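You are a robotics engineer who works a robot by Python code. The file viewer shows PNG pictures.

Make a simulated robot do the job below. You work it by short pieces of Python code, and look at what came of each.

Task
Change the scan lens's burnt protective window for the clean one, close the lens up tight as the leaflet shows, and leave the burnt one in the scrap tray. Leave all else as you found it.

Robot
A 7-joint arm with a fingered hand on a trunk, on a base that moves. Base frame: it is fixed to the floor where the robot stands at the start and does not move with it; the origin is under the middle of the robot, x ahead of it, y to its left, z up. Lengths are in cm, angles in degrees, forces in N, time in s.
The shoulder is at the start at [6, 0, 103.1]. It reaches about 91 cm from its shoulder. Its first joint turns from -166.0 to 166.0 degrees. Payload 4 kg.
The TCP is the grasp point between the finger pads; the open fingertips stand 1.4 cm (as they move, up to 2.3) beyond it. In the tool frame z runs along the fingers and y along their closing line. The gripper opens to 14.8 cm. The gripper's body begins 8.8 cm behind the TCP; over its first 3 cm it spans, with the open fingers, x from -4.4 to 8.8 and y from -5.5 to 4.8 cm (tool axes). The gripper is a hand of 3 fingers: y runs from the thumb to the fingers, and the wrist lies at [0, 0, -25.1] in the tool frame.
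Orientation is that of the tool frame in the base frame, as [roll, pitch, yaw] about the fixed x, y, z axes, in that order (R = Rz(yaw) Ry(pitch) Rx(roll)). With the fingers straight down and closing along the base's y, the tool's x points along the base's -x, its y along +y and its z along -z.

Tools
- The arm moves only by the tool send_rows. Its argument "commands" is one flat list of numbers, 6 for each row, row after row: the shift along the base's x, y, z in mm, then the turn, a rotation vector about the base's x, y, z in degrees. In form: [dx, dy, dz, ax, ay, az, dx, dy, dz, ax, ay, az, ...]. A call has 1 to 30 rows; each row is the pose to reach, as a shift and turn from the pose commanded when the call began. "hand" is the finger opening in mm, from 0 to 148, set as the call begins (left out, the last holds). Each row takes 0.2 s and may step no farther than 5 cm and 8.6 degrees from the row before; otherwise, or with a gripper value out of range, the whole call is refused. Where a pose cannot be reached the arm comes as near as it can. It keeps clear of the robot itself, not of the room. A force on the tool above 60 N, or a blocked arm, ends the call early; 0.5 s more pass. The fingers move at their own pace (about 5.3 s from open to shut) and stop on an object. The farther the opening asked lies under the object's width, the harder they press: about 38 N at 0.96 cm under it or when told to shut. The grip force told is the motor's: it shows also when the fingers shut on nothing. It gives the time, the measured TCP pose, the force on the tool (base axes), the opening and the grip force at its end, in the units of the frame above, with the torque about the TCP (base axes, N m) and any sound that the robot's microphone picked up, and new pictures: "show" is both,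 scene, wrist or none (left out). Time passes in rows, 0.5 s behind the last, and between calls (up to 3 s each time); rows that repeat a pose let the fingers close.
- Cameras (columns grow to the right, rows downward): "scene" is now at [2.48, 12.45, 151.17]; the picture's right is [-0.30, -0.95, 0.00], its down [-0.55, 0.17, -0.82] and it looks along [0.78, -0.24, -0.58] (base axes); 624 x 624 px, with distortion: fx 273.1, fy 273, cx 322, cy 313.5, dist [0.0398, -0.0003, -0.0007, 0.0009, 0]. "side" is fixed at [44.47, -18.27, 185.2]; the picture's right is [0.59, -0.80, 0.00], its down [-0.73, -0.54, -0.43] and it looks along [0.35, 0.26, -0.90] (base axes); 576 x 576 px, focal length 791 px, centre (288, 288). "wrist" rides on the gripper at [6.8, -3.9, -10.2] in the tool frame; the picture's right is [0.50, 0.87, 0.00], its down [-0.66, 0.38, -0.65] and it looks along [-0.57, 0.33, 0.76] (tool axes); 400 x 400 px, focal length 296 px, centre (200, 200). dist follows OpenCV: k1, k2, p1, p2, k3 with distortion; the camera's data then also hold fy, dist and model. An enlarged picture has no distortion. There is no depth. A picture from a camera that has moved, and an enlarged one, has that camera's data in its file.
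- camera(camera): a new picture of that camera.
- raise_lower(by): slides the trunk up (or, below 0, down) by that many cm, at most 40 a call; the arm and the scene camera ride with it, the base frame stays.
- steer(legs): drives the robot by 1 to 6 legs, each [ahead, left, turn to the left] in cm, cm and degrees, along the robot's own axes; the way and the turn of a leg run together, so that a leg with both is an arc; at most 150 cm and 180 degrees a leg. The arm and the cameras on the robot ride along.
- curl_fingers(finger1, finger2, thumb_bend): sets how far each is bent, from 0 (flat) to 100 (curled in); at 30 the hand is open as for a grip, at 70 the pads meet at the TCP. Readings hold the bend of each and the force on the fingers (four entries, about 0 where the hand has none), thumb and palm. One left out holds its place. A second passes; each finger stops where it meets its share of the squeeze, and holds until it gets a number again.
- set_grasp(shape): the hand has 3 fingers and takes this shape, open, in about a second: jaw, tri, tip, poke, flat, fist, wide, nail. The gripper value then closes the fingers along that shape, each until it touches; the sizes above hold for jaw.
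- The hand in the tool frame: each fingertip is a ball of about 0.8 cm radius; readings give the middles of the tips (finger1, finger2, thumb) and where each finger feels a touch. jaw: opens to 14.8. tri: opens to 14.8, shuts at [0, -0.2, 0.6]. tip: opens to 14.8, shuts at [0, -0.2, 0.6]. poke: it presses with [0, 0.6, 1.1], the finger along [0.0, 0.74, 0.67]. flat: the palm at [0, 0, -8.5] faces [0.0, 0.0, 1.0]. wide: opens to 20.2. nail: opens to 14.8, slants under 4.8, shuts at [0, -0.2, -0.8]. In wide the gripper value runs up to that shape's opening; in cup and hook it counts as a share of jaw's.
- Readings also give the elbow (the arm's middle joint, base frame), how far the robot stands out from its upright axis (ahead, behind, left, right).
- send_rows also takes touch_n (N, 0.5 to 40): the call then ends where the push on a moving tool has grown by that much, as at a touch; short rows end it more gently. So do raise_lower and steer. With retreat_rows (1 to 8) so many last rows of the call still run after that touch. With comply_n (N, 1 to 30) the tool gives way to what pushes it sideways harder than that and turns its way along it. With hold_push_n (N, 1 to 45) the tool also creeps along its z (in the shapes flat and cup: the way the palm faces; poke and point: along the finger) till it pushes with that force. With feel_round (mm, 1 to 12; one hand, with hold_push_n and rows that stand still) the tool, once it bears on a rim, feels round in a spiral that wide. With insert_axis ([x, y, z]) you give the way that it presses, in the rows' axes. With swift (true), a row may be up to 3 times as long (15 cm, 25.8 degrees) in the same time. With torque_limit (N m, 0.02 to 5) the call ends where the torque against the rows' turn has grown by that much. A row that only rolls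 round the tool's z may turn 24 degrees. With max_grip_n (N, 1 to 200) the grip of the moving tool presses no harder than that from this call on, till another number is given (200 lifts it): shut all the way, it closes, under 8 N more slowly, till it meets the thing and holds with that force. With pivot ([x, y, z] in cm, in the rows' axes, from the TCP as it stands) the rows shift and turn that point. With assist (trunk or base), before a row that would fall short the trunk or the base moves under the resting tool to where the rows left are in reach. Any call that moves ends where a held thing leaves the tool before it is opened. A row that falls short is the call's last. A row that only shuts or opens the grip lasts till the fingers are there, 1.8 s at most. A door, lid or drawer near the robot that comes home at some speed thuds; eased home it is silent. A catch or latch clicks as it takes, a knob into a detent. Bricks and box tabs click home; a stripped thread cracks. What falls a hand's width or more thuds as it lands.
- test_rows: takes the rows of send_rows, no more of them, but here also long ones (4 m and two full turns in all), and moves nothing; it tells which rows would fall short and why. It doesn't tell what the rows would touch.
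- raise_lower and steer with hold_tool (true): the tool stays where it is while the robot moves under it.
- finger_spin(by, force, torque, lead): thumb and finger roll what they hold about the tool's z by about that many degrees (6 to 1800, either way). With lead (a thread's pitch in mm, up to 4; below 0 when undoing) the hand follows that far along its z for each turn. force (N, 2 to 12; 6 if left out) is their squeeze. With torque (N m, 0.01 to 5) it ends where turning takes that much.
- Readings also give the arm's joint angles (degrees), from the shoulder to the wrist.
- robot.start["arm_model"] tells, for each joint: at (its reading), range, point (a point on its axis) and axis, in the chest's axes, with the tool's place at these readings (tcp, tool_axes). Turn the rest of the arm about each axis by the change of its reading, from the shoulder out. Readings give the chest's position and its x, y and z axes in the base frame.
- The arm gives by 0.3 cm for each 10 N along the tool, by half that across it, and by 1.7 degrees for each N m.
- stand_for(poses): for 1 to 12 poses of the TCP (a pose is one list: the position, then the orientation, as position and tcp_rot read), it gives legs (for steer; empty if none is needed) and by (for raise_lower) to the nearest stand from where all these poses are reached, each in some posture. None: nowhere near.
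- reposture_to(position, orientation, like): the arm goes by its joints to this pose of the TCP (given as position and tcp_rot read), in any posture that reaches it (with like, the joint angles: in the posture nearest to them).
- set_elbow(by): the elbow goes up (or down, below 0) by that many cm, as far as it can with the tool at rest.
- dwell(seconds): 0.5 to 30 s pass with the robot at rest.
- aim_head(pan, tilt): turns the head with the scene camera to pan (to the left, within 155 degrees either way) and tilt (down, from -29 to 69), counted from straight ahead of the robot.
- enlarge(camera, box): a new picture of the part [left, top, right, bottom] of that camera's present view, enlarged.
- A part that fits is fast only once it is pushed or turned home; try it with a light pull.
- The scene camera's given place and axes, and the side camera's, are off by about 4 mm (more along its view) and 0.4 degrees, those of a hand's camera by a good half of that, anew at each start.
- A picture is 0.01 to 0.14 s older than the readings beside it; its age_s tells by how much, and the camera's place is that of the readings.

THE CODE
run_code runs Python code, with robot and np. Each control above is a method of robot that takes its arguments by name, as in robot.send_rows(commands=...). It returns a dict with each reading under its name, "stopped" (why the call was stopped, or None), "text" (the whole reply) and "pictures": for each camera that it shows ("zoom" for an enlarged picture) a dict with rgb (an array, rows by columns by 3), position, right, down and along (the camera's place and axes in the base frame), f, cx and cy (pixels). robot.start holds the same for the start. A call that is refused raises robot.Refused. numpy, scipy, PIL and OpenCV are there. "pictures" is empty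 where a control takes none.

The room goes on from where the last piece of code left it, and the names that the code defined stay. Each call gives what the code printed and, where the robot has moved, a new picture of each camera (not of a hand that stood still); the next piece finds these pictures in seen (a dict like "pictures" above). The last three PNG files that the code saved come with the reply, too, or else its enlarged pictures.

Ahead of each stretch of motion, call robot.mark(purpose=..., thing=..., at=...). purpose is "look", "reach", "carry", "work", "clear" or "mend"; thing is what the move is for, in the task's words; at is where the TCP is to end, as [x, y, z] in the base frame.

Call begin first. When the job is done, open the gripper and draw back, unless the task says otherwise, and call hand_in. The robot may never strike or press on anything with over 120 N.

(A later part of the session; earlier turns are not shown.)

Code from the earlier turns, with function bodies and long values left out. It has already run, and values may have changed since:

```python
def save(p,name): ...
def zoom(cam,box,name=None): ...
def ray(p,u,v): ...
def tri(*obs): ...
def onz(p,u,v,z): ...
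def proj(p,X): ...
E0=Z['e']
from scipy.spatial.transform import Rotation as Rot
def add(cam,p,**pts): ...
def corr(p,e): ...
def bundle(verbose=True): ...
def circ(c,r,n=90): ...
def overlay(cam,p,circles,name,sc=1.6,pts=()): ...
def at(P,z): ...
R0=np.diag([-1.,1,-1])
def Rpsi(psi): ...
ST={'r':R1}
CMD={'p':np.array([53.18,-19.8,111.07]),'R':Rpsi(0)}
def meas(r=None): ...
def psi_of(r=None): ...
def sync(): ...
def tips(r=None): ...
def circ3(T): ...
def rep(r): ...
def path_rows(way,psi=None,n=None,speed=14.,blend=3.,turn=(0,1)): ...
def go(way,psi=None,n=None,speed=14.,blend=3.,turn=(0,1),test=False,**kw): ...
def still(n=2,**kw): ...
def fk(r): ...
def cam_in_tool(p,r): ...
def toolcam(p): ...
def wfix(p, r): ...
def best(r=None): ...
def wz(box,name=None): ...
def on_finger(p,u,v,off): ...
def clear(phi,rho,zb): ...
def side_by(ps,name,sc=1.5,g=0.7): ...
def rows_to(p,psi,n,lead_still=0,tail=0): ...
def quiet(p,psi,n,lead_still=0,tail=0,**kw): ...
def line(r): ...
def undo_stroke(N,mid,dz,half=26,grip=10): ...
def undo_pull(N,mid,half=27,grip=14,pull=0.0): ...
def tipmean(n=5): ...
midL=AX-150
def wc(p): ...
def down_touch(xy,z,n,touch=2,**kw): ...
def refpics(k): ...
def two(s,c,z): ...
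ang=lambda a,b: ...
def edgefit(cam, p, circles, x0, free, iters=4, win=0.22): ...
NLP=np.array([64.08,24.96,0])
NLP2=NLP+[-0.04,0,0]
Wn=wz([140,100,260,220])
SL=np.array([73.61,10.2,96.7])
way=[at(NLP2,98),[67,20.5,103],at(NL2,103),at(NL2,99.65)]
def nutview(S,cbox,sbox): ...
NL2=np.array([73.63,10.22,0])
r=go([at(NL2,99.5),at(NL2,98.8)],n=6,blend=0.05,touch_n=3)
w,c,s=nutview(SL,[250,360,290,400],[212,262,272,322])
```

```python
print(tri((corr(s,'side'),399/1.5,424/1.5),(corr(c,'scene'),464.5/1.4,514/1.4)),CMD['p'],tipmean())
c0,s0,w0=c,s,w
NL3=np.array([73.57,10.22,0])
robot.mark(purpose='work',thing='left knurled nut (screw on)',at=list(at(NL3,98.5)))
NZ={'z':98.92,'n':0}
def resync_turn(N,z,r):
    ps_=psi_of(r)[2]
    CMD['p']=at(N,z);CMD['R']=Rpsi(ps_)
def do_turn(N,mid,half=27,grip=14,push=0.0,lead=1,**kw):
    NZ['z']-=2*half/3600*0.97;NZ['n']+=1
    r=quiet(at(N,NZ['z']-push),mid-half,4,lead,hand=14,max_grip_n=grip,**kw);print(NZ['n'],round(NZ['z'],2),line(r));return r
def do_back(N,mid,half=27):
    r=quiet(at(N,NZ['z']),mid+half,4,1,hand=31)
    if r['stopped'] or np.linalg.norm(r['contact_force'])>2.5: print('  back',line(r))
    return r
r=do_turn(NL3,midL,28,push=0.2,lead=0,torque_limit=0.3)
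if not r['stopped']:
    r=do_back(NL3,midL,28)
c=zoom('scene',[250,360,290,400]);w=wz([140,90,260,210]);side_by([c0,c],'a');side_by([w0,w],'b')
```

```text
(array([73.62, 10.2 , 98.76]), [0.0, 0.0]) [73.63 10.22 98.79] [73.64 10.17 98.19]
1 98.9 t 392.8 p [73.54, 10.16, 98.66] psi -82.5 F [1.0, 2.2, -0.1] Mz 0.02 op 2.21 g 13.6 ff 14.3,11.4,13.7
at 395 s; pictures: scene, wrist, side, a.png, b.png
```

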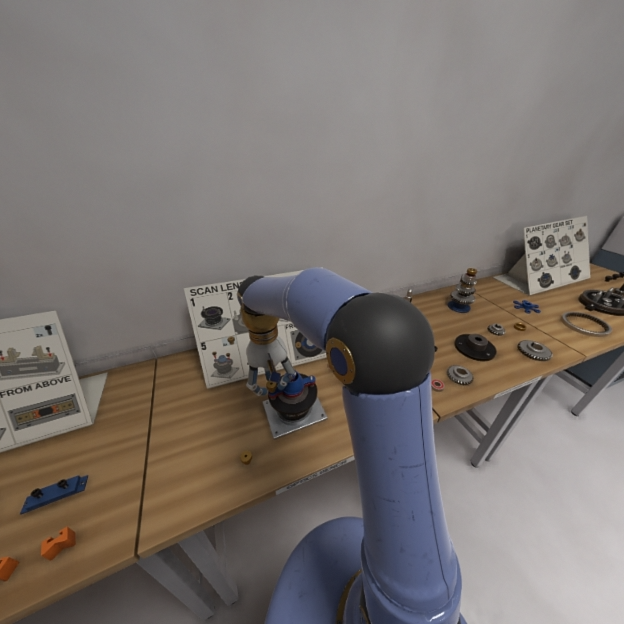

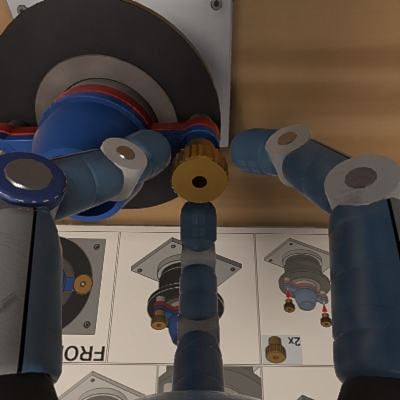

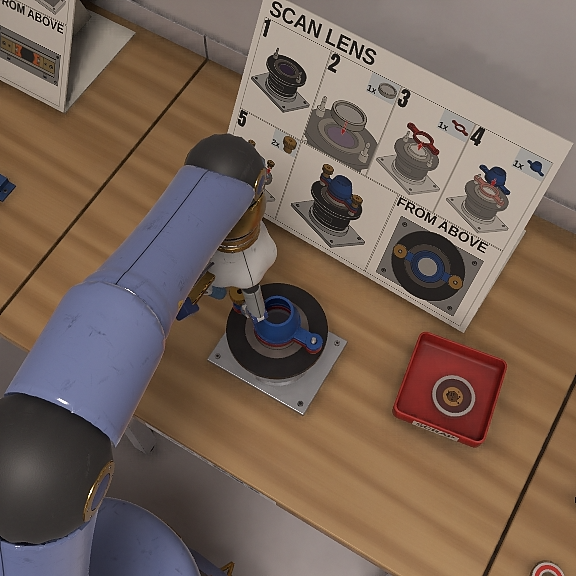

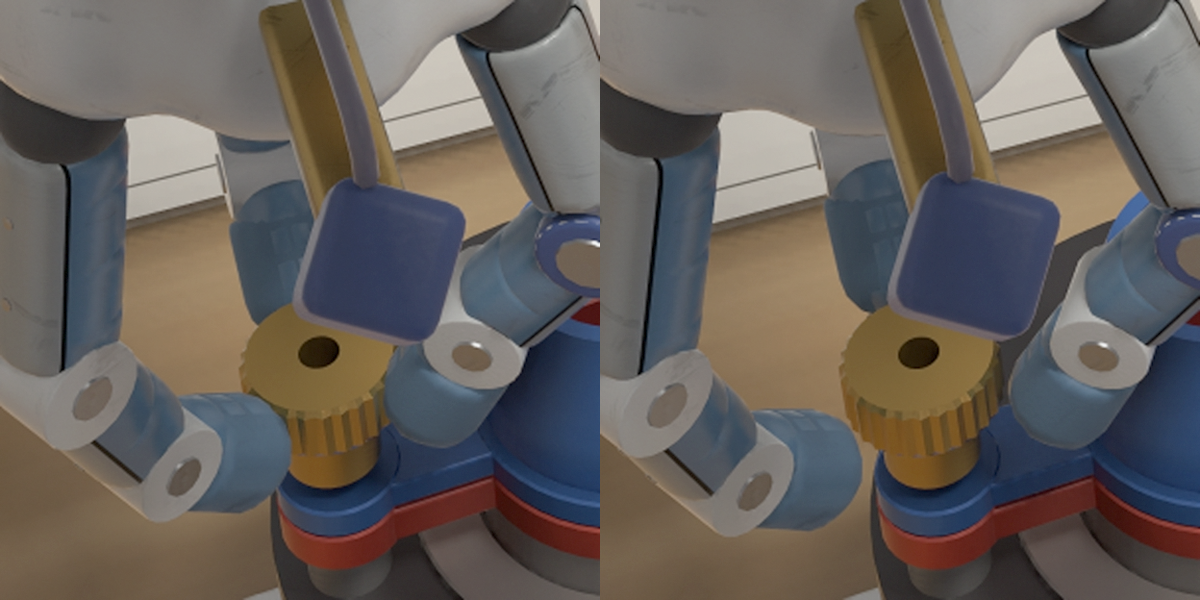

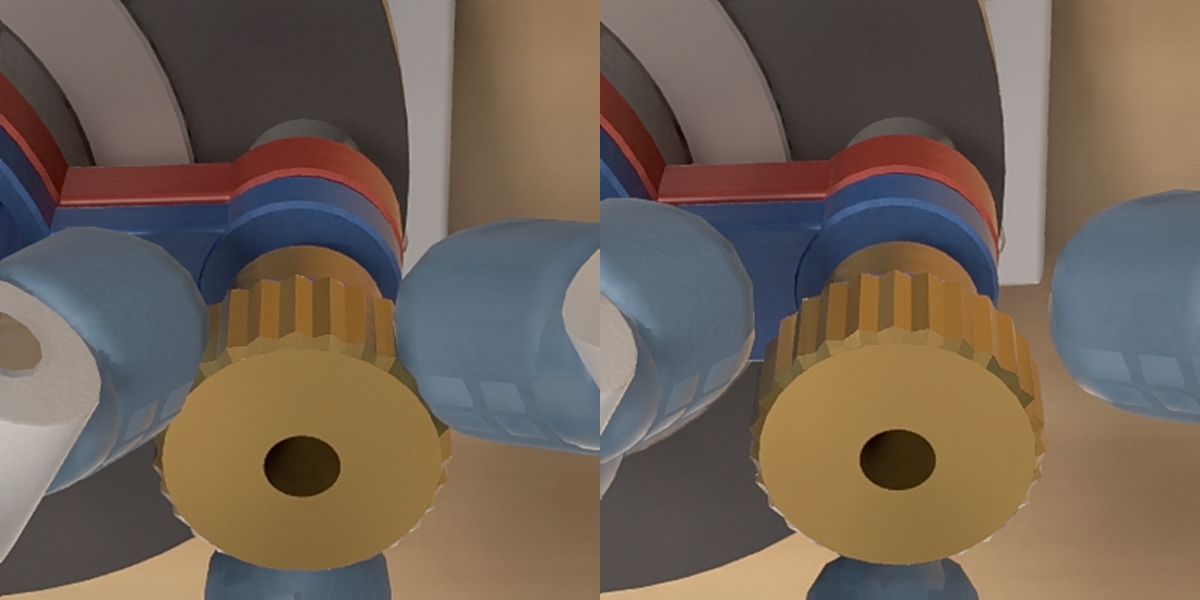

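```python
def hole(p,u0,v0,rad):
    # centre of the dark bore near (u0,v0)
    g=p['rgb'].astype(float).sum(2);H,Wd_=g.shape;yy,xx=np.mgrid[:H,:Wd_]
    for _ in range(3):
        m=(xx-u0)**2+(yy-v0)**2<rad**2
        lo,hi=np.percentile(g[m],10),np.percentile(g[m],80);d=m&(g<(lo+hi)/2)
        u0,v0=xx[d].mean(),yy[d].mean()
    return u0+.5,v0+.5
def nut_z(S,cam,box,guess=98.6):
    p=zoom(cam,box);q=corr(p,cam);u,v=proj(q,at(S,guess));rad=0.5*p['f']/((at(S,guess)-q['position'])@q['along'])
    u,v=hole(p,u,v,rad);zs=np.linspace(97.5,100,501);e=np.linalg.norm(proj(q,np.array([at(S,z) for z in zs]))-[u,v],axis=1)
    return round(float(zs[e.argmin()]),3),round(float(e.min()/rad*0.5),3)
BL=[250,360,290,400]
print(nut_z(SL,'scene',BL,98.75))
for i in range(6):
    r=do_turn(NL3,midL,28,push=0.12,torque_limit=0.3)
    if r['stopped'] or not 1.9<r['opening']<2.7: break
    r=do_back(NL3,midL,28);print('    ',nut_z(SL,'scene',BL,98.7))
    if r['stopped']: break
c=zoom('scene',BL);w=wz([140,90,260,210]);side_by([c0,c],'a');side_by([w0,w],'b')
```

```text
(98.76, 0.007)
2 98.89 t 397.1 p [73.53, 10.3, 98.85] psi -82.3 F [-0.2, -0.3, -1.0] Mz 0.01 op 2.23 g 14.3 ff 13.0,12.1,13.0  
     (98.74, 0.017)
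3 98.87 t 401.2 p [73.63, 10.24, 99.02] psi -82.5 F [-0.2, -0.6, 1.1] Mz 0.06 op 2.28 g 10.1 ff 10.4,11.0,10.8  
     (98.73, 0.002)
4 98.86 t 405.3 p [73.43, 10.11, 98.89] psi -82.6 F [-4.1, -0.7, 0.7] Mz 0.04 op 2.37 g 14.4 ff 11.9,11.2,12.4  
     (98.72, 0.009)
5 98.84 t 409.3 p [73.7, 10.22, 98.74] psi -82.6 F [-0.9, -1.5, 2.9] Mz 0.06 op 2.54 g 14.3 ff 11.4,11.8,11.6  
     (98.71, 0.002)
6 98.83 t 413.4 p [73.63, 10.32, 98.69] psi -82.6 F [-0.5, -1.7, 1.9] Mz 0.03 op 2.23 g 13.5 ff 9.7,11.2,10.6  
     (98.68, 0.003)
7 98.81 t 417.9 p [73.55, 10.13, 98.6] psi -82.5 F [-0.6, -0.4, 1.0] Mz 0.02 op 2.26 g 14.2 ff 12.1,12.1,12.4  
     (98.68, 0.015)
at 420 s; pictures: scene, wrist, side, a.png, b.png
```

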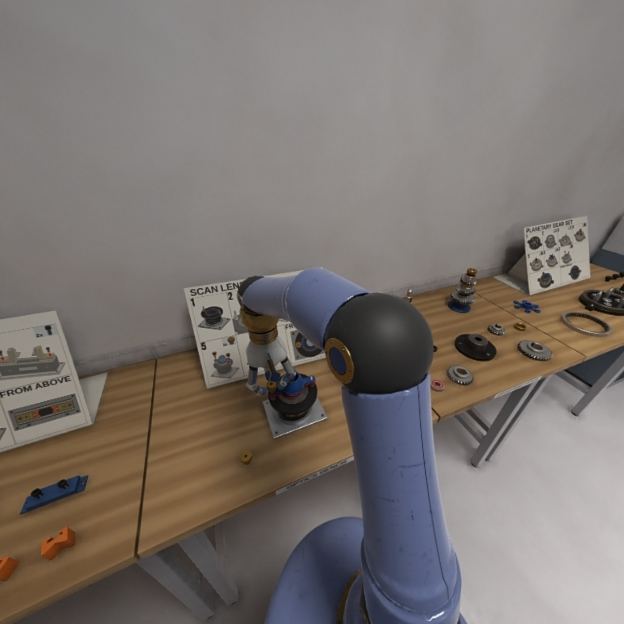

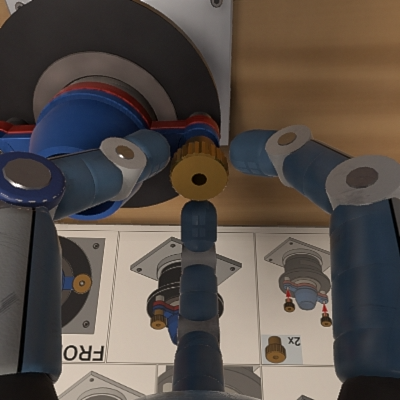

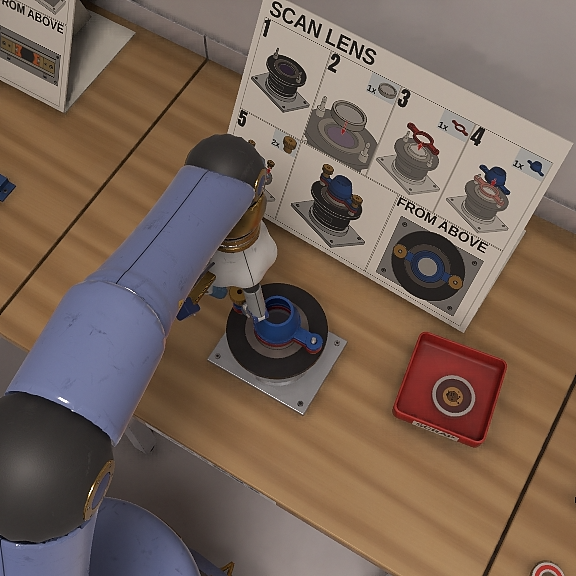

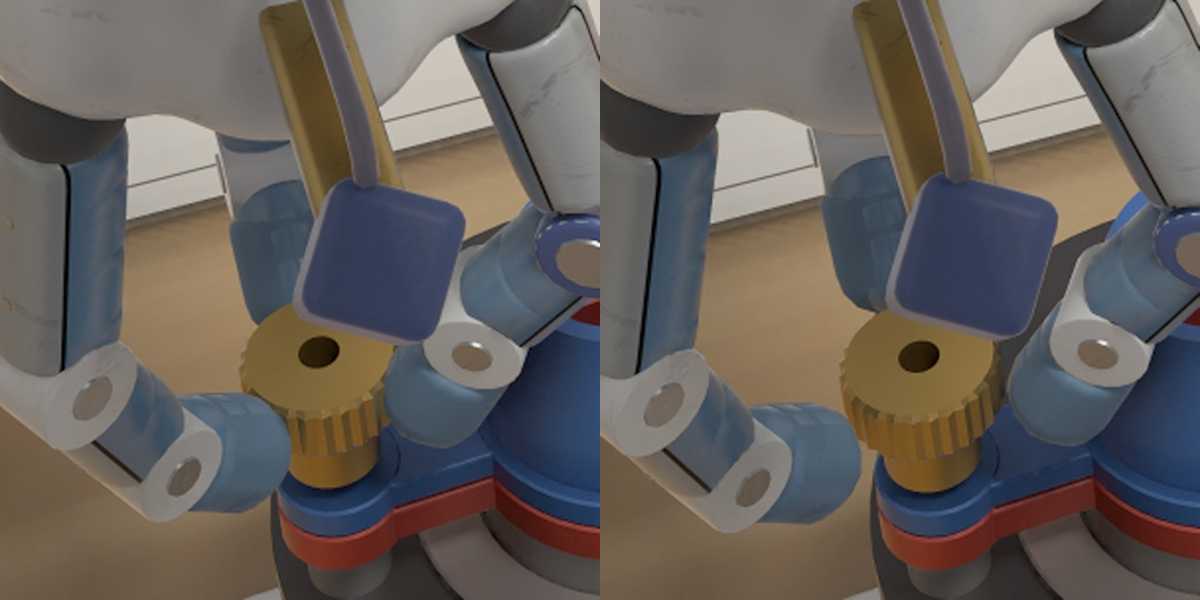

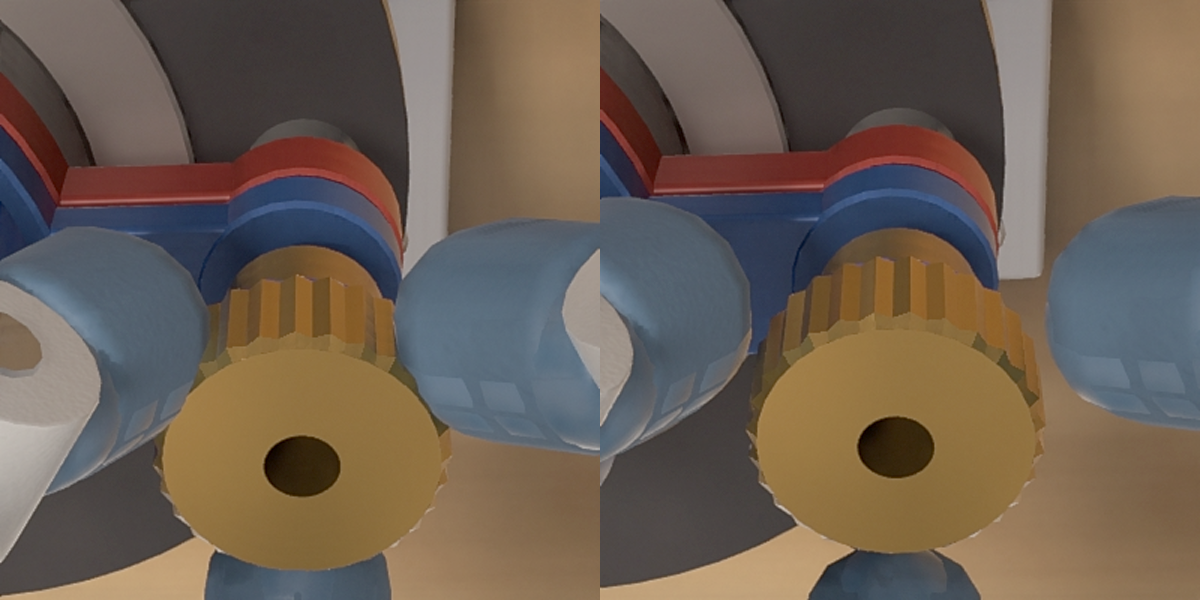

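```python
NZ['z']-=0.04
for i in range(24):
    half=28 if NZ['z']>98.65 else 27
    r=do_turn(NL3,midL,half,push=0.04,torque_limit=0.2)
    if r['stopped'] or not 1.9<r['opening']<2.7 or r['moment'][2]>0.12: break
    r=do_back(NL3,midL,half);zn=nut_z(SL,'scene',BL,NZ['z']-0.1);print('    ',zn)
    if r['stopped'] or zn[0]<98.385: break
c=zoom('scene',BL);w=wz([140,90,260,210]);side_by([c0,c],'a');side_by([w0,w],'b');print(nut_z(SL,'scene',BL,98.4))
```

```text
8 98.76 t 422.1 p [73.72, 10.27, 98.67] psi -82.4 F [0.4, -0.9, -0.4] Mz 0.02 op 2.39 g 9.7 ff 10.1,9.9,10.6  
     (98.655, 0.002)
9 98.74 t 426.1 p [73.51, 10.13, 98.69] psi -82.6 F [-0.6, -0.2, -0.7] Mz 0.04 op 2.42 g 13.8 ff 11.4,11.7,12.2  
     (98.645, 0.009)
10 98.73 t 430.2 p [73.65, 10.19, 98.66] psi -82.8 F [0.4, 0.6, 1.5] Mz 0.02 op 2.27 g 9.2 ff 13.1,11.9,12.6  
     (98.62, 0.0)
11 98.71 t 434.6 p [73.51, 10.1, 98.61] psi -82.7 F [-1.4, -0.2, -0.1] Mz 0.04 op 2.16 g 13.2 ff 10.3,9.3,11.1  
     (98.615, 0.003)
12 98.7 t 439.0 p [73.42, 10.18, 98.57] psi -82.5 F [-0.3, 0.1, -0.3] Mz 0.02 op 2.14 g 9.3 ff 12.2,11.7,11.7  
     (98.625, 0.007)
13 98.68 t 443.2 p [73.43, 10.2, 98.54] psi -82.4 F [-1.1, 0.3, 0.0] Mz 0.01 op 2.08 g 14.4 ff 11.7,11.1,12.8  
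     (98.6, 0.005)
14 98.67 t 447.6 p [73.6, 10.28, 98.54] psi -82.3 F [-1.2, -0.5, 0.5] Mz 0.07 op 2.19 g 9.6 ff 9.0,9.6,11.2  
     (98.565, 0.006)
15 98.65 t 452.0 p [73.5, 10.2, 98.49] psi -82.8 F [-0.6, -1.5, 1.1] Mz 0.02 op 2.23 g 10.0 ff 9.7,9.4,10.5  
     (98.54, 0.009)
16 98.64 t 456.3 p [73.56, 10.19, 98.48] psi -82.4 F [0.0, -1.7, 0.6] Mz -0.01 op 2.19 g 10.0 ff 10.5,10.4,12.1  
     (98.535, 0.015)
17 98.62 t 460.6 p [73.55, 10.2, 98.44] psi -81.6 F [-0.5, -0.2, -0.2] Mz 0.04 op 2.08 g 14.2 ff 13.2,12.7,13.5  
     (98.51, 0.005)
18 98.61 t 465.0 p [73.56, 10.24, 98.45] psi -81.5 F [-1.0, -1.8, 1.8] Mz 0.03 op 2.08 g 13.1 ff 10.8,9.1,11.6  
     (98.51, 0.006)
19 98.59 t 469.1 p [73.52, 10.23, 98.45] psi -81.5 F [-1.2, 0.3, 0.7] Mz 0.02 op 2.13 g 9.4 ff 10.0,8.3,9.8  
     (98.635, 0.043)
20 98.58 t 473.5 p [73.6, 10.18, 98.41] psi -81.4 F [-1.5, -0.4, 1.0] Mz 0.01 op 2.14 g 9.7 ff 10.1,9.1,10.7  
     (98.68, 0.067)
21 98.57 t 477.8 p [73.39, 10.13, 98.45] psi -81.5 F [-1.5, -1.0, -0.2] Mz -0.02 op 2.14 g 10.2 ff 12.3,11.1,12.5  
     (98.47, 0.009)
22 98.55 t 482.1 p [73.59, 10.19, 98.35] psi -81.5 F [-1.2, -0.1, -0.3] Mz 0.03 op 2.16 g 9.6 ff 10.5,9.1,10.1  
     (98.47, 0.01)
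23 98.54 t 486.5 p [73.68, 10.12, 98.51] psi -81.3 F [0.5, -1.5, 0.7] Mz 0.03 op 2.33 g 9.8 ff 9.4,9.4,9.2  
     (98.51, 0.026)
24 98.52 t 490.7 p [73.5, 10.06, 98.33] psi -81.4 F [-1.7, -1.9, -0.3] Mz 0.08 op 2.22 g 13.3 ff 9.3,9.9,11.4  
     (98.56, 0.051)
25 98.51 t 495.0 p [73.51, 10.23, 98.42] psi -81.5 F [0.6, -1.0, -0.4] Mz 0.02 op 2.16 g 9.8 ff 10.0,10.0,10.6  
     (98.395, 0.003)
26 98.49 t 499.4 p [73.55, 10.2, 98.44] psi -81.4 F [0.4, 0.0, 0.0] Mz -0.01 op 2.15 g 9.5 ff 9.7,8.6,9.0  
     (98.43, 0.013)
27 98.48 t 503.7 p [73.61, 10.23, 98.46] psi -81.6 F [-2.5, -0.8, 0.6] Mz 0.04 op 2.07 g 13.9 ff 12.2,10.4,13.5  
     (98.36, 0.001)
(98.36, 0.0)
at 506 s; pictures: scene, wrist, side, a.png, b.png
```

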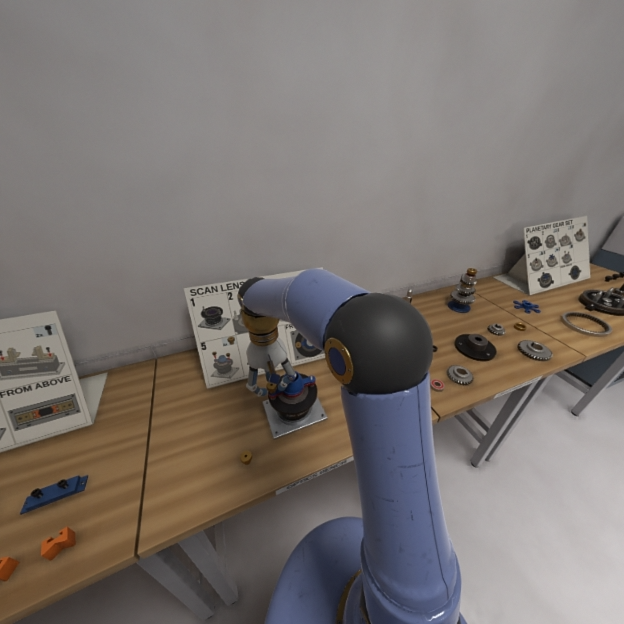

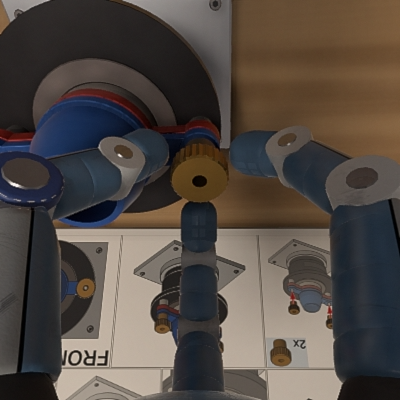

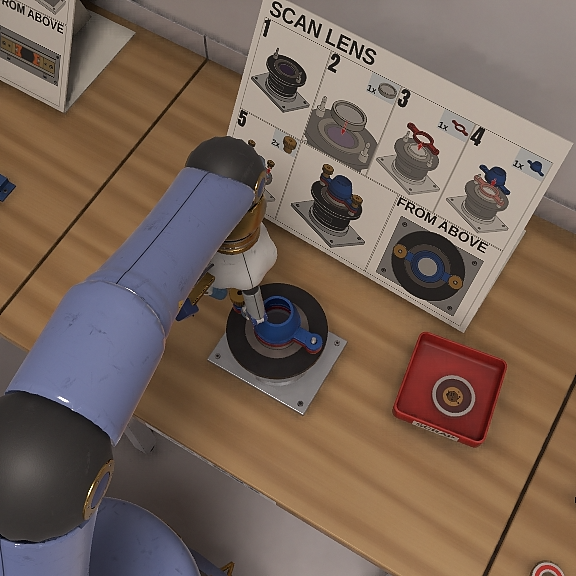

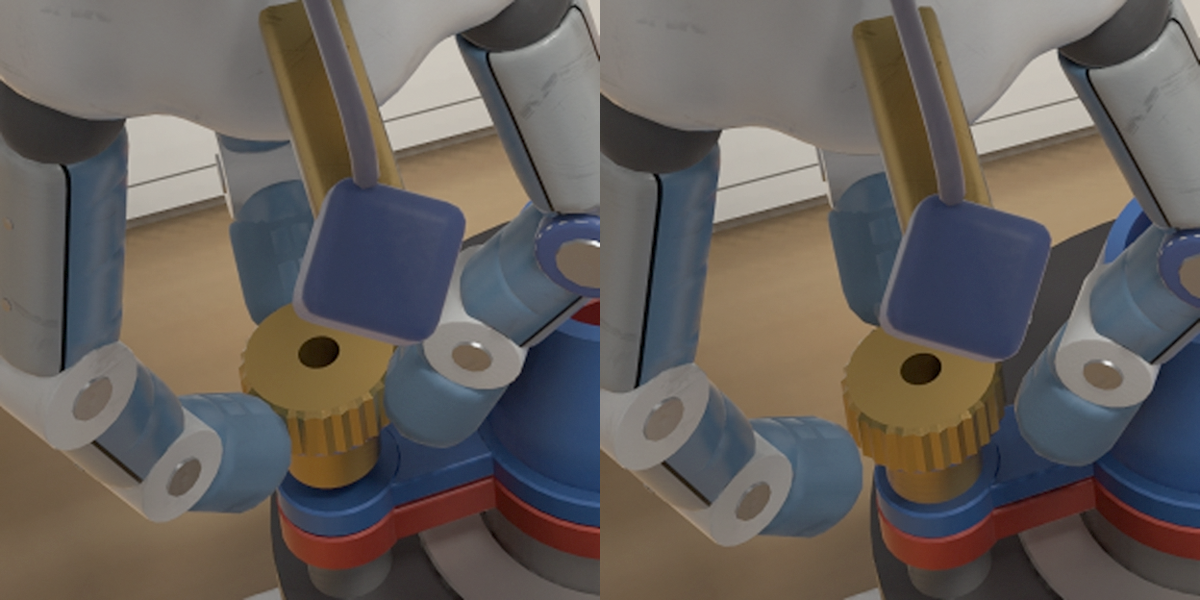

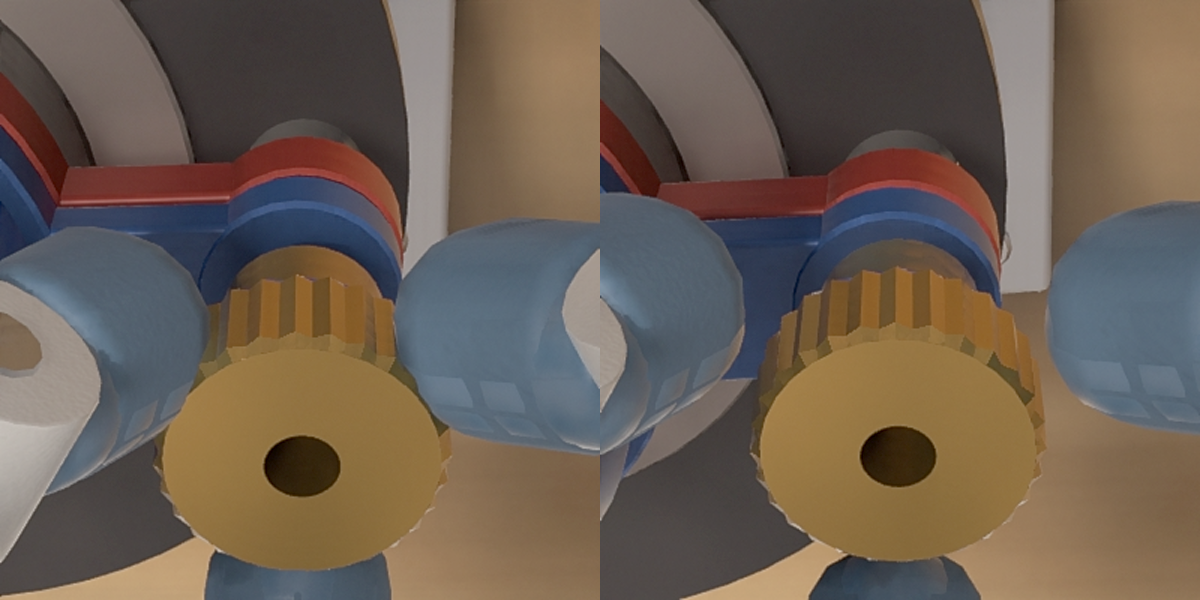

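```python
r=robot.send_rows(commands=[0]*12,hand=10,max_grip_n=24);ST['r']=r;print(line(r))
Wd=wz([160,115,240,195])
def slow_turn(N,psi,limit,step=4.):
    p0=CMD['p'].copy();a0=(CMD['R']*Rot.from_matrix(R0).inv()).as_rotvec(degrees=True)[2];d=psi-a0;n=max(1,int(np.ceil(abs(d)/step)))
    cm=[]
    for k in range(1,n+1): cm+=[0,0,0,0,0,round(float(d*k/n),3)]
    r=robot.send_rows(commands=cm,torque_limit=limit);ST['r']=r;print(line(r))
    CMD['R']=Rpsi(psi_of(r)[2] if r['stopped'] else psi)
    return r
r=slow_turn(NL3,midL-26,0.3)
We=wz([160,115,240,195]);side_by([Wd,We],'a');print(r['text'])
```

```text
t 507.1 p [73.58, 10.18, 98.5] psi -27.5 F [-0.1, -0.3, -0.5] Mz 0.02 op 2.47 g 23.7 ff 19.6,19.8,19.6  {'mean force': [0.02, -0.03, 0.24]}
t 510.4 p [73.63, 10.15, 98.47] psi -80.1 F [-1.1, -0.4, 0.3] Mz 0.11 op 2.5 g 23.9 ff 20.9,20.1,22.0  
time_s: 510.4
position: [73.63, 10.15, 98.47]
tcp_rot: [-180.0, 0.3, 99.9]
contact_force: [-1.1, -0.4, 0.3]
moment: [0.02, 0.0, 0.11]
opening: 2.5
grasp_force: 23.9
shape: tip
bend: [66.0, 66.0, 63.0]
finger forces: [20.9, 20.1, 0.0, 0.1, 22.0, 0.0]
fingertips: [[1.61, 0.69, 0.4], [-1.36, 0.95, 0.41], [0.04, -1.82, 0.46]]
touch: [[1.25, 0.55, 0.4], [-1.11, 0.62, 0.33], [0.0, -1.3, 0.35]]
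joint angles: [-9.2, 16.6, 5.4, 99.4, -2.0, 64.1, 5.3]
elbow: [44.16, 2.54, 134.31]
joints allow a turn about the tool's z of: [180.0, -230.0]
trunk travel left (down, up): [-46.6, 12.4]
robot x, y, heading: [25.34, 0.03, -0.1]
stands out: [53.6, 31.8, 31.7, 26.3]
chest position: [25.06, 0.08, 103.13]
chest axes: [[1.0, 0.0, -0.0001], [0.0, 1.0, -0.0001], [0.0001, 0.0001, 1.0]]
head pan, tilt: [-17.3, 35.3]
at 510 s; pictures: scene, wrist, side, a.png
```

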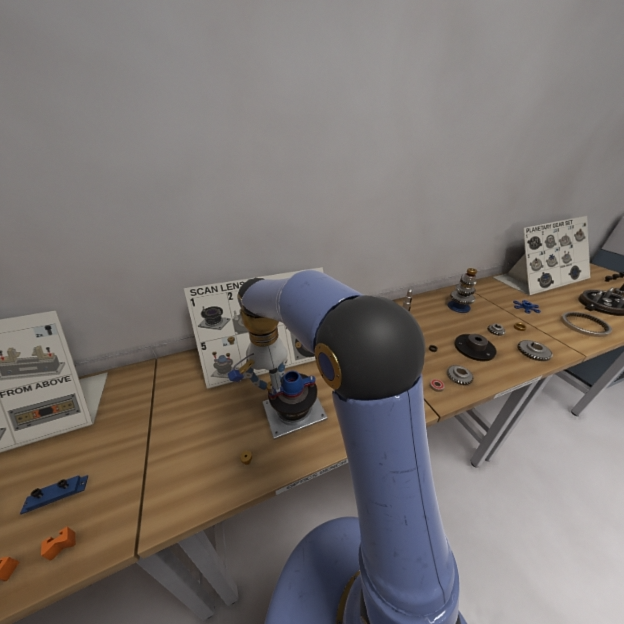

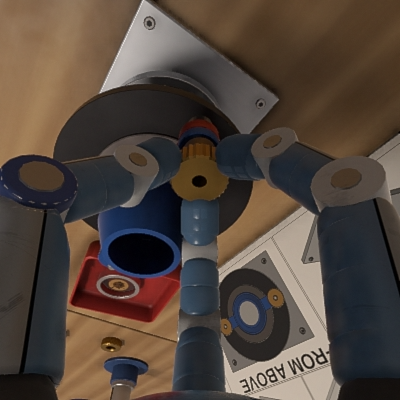

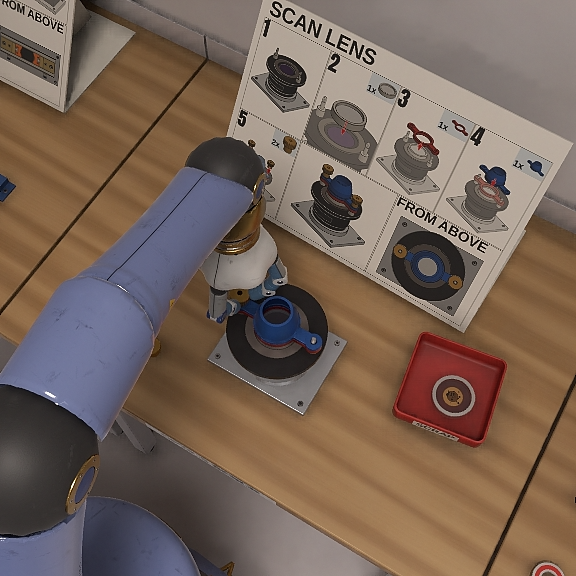

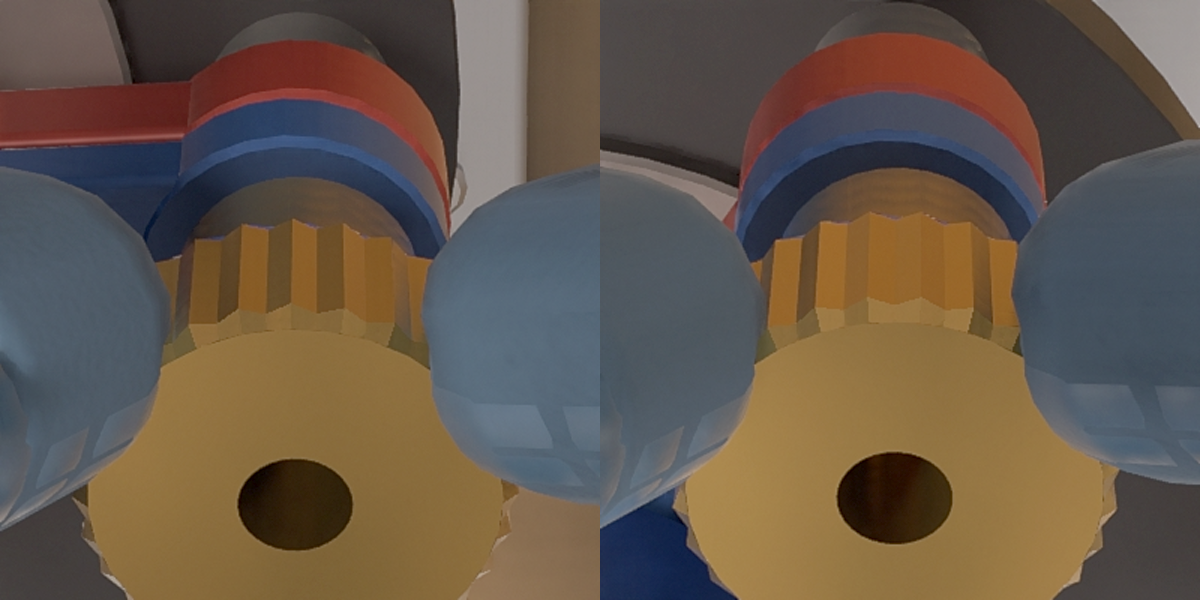

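```python
r=do_back(NL3,midL,26)
ca=zoom('scene',[260,374,284,398]);Wa=wz([160,115,240,195])
r=robot.send_rows(commands=[0]*12,hand=10,max_grip_n=28);ST['r']=r;print(line(r))
Wd=wz([160,115,240,195])
r=slow_turn(NL3,midL+13,0.3,3.3)
We=wz([160,115,240,195])
if not r['stopped']: r=slow_turn(NL3,midL+4,max(0.05,0.36-r['moment'][2]),3)
Wf=wz([160,115,240,195]);side_by([Wd,We,Wf],'a',1.2);print(r['text'])
```

```text
t 513.6 p [73.39, 10.07, 98.25] psi -28.6 F [-1.6, -2.5, 0.5] Mz -0.04 op 2.29 g 27.7 ff 24.9,23.3,25.1  {'mean force': [-1.8, -1.3, 0.31]}
t 514.9 p [73.43, 10.02, 98.23] psi -41.3 F [-1.3, -1.2, -0.3] Mz 0.05 op 2.31 g 26.2 ff 26.7,24.1,22.9  
t 515.8 p [73.43, 10.09, 98.24] psi -50.1 F [-6.5, -4.2, 0.2] Mz 0.16 op 2.3 g 28.0 ff 26.4,23.7,25.1  
time_s: 515.8
position: [73.43, 10.09, 98.24]
tcp_rot: [-179.8, -0.2, 129.9]
contact_force: [-6.5, -4.2, 0.2]
moment: [0.03, -0.01, 0.16]
opening: 2.3
grasp_force: 28.0
shape: tip
bend: [66.0, 65.0, 64.0]
finger forces: [26.4, 23.7, 0.0, 0.0, 25.1, 0.1]
fingertips: [[1.7, 0.48, 0.39], [-1.55, 1.02, 0.53], [0.01, -1.71, 0.39]]
touch: [[1.21, 0.55, 0.53], [-1.05, 0.77, 0.55], [0.06, -1.2, 0.45]]
joint angles: [-5.4, 16.9, 9.8, 99.3, -3.2, 64.3, -23.7]
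elbow: [44.12, 2.11, 134.3]
joints allow a turn about the tool's z of: [210.0, -200.0]
trunk travel left (down, up): [-46.6, 12.4]
robot x, y, heading: [25.33, 0.03, -0.1]
stands out: [54.6, 31.8, 31.6, 26.3]
chest position: [25.0, 0.09, 103.16]
chest axes: [[1.0, -0.0001, 0.0004], [0.0001, 1.0, 0.0002], [-0.0004, -0.0002, 1.0]]
head pan, tilt: [-17.3, 35.3]
at 516 s; pictures: scene, wrist, side, a.png
```

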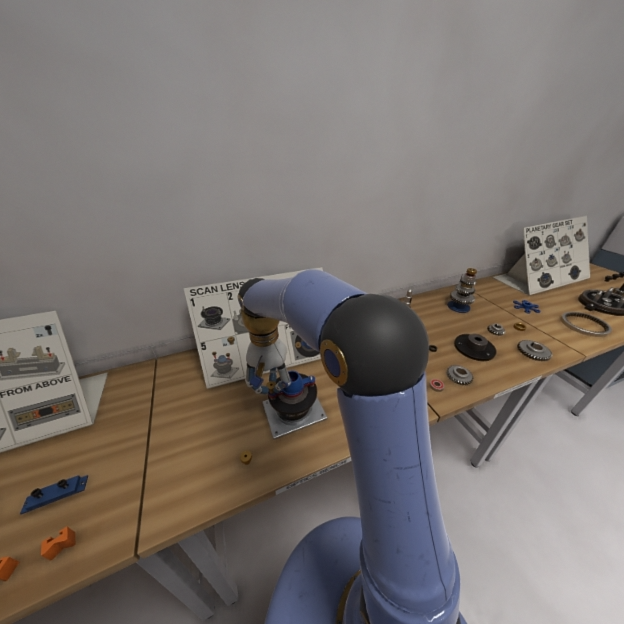

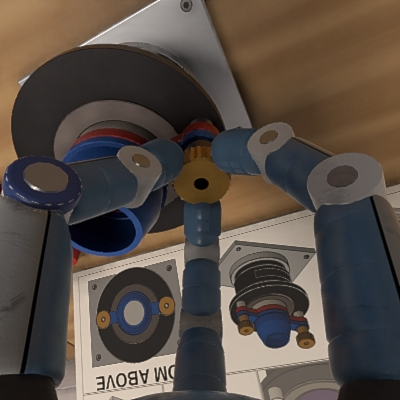

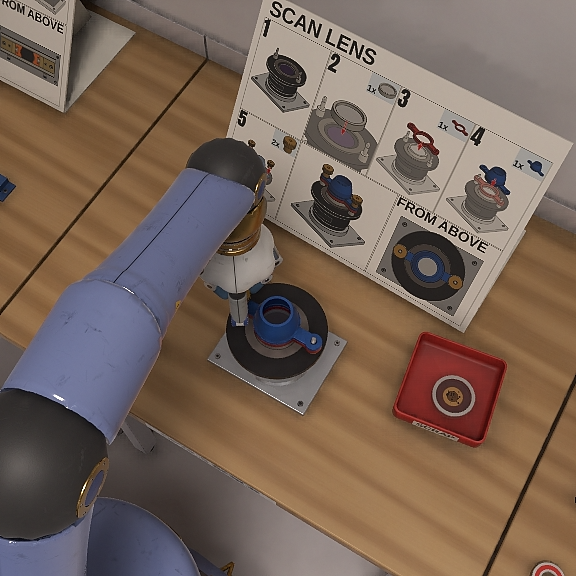

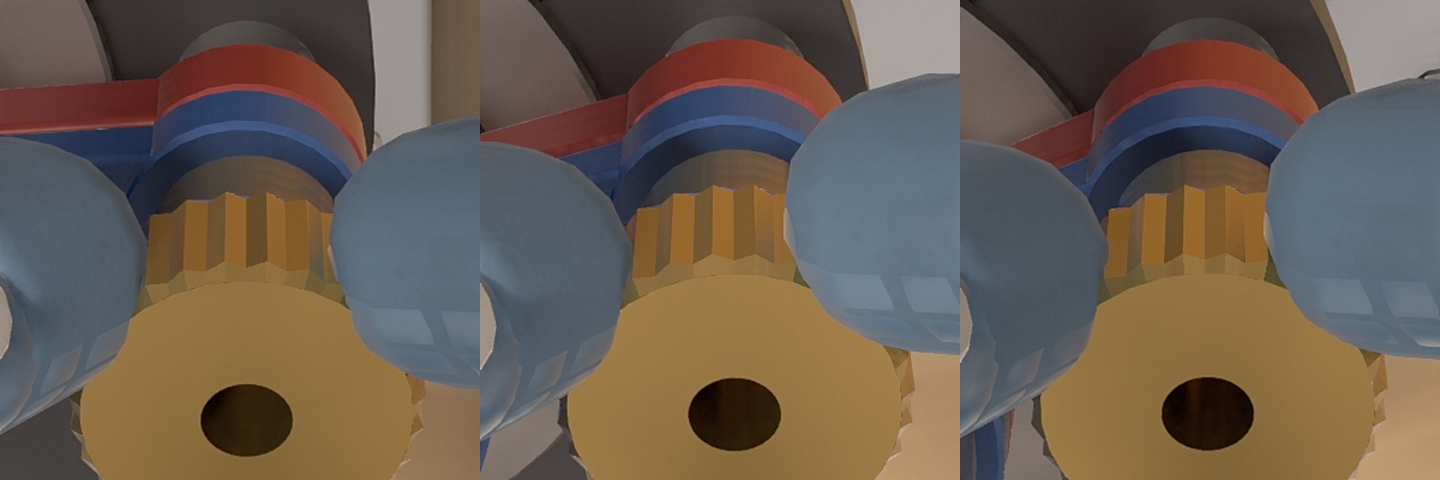

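```python
r=slow_turn(NL3,midL-5,0.22,3)
Wg=wz([160,115,240,195]);Wh=Wg
if not r['stopped'] and r['moment'][2]<0.3:
    r=slow_turn(NL3,midL-14,max(0.06,0.38-r['moment'][2]),3);Wh=wz([160,115,240,195])
side_by([Wf,Wg,Wh],'a',1.2);print(r['fingertips'])
```

```text
t 516.9 p [73.38, 10.12, 98.32] psi -59.1 F [-3.7, -0.3, -0.1] Mz 0.13 op 2.35 g 27.9 ff 26.2,23.4,26.9  
t 518.0 p [73.61, 10.33, 98.38] psi -67.9 F [-2.3, 1.4, 0.0] Mz 0.24 op 2.38 g 27.3 ff 27.9,21.5,27.8  
[[1.3, 1.09, 0.51], [-1.42, 0.91, 0.41], [-0.04, -1.69, 0.46]]
at 518 s; pictures: scene, wrist, side, a.png
```

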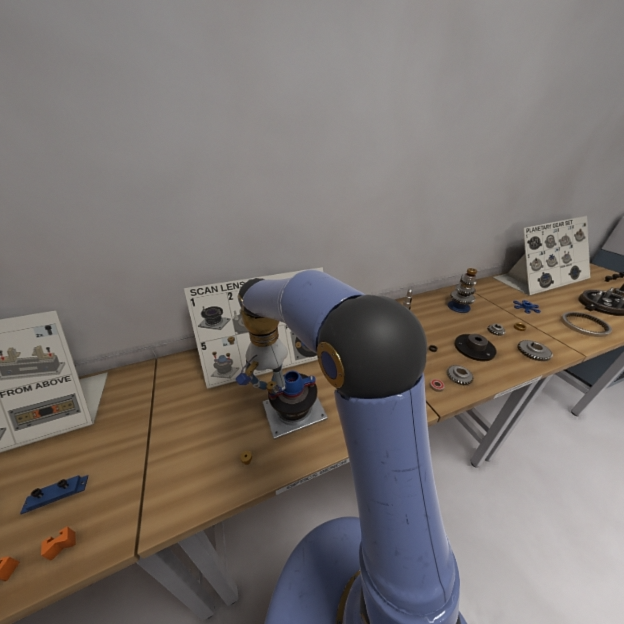

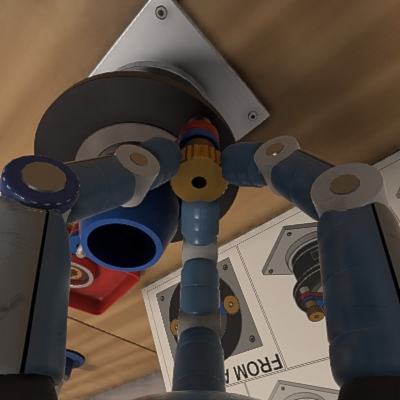

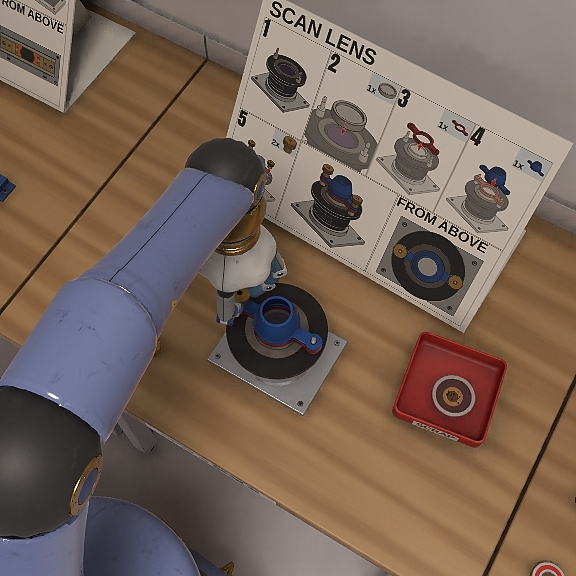

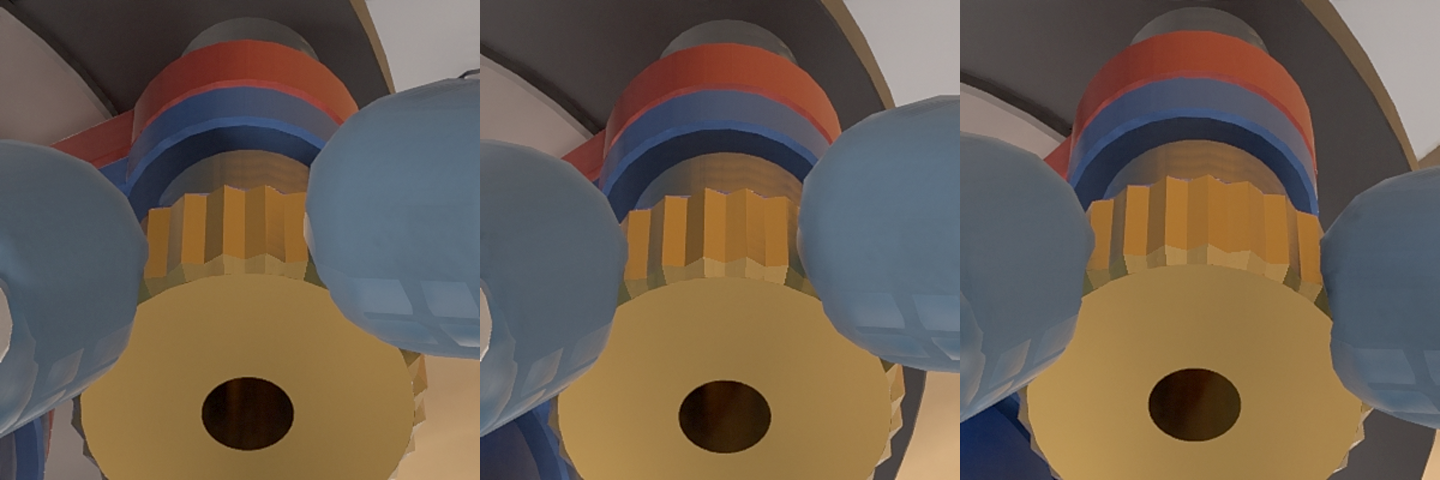

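```python
r=slow_turn(NL3,midL-23,0.2,3)
Wi=wz([160,115,240,195]);side_by([Wh,Wi],'a',1.5);print(r['fingertips']);print(nut_z(SL,'side',[222,272,262,312],98.35))
cb_=zoom('side',[222,272,282,332]);side_by([E0,cb_],'b',1.8)
```

```text
t 519.8 p [73.75, 10.14, 98.39] psi -77.1 F [1.7, -2.0, -0.8] Mz 0.28 op 2.38 g 28.0 ff 26.6,21.4,29.5  
[[1.5, 0.78, 0.55], [-1.28, 1.02, 0.37], [0.06, -1.85, 0.53]]
(98.335, 0.004)
at 520 s; pictures: scene, wrist, side, a.png, b.png
```

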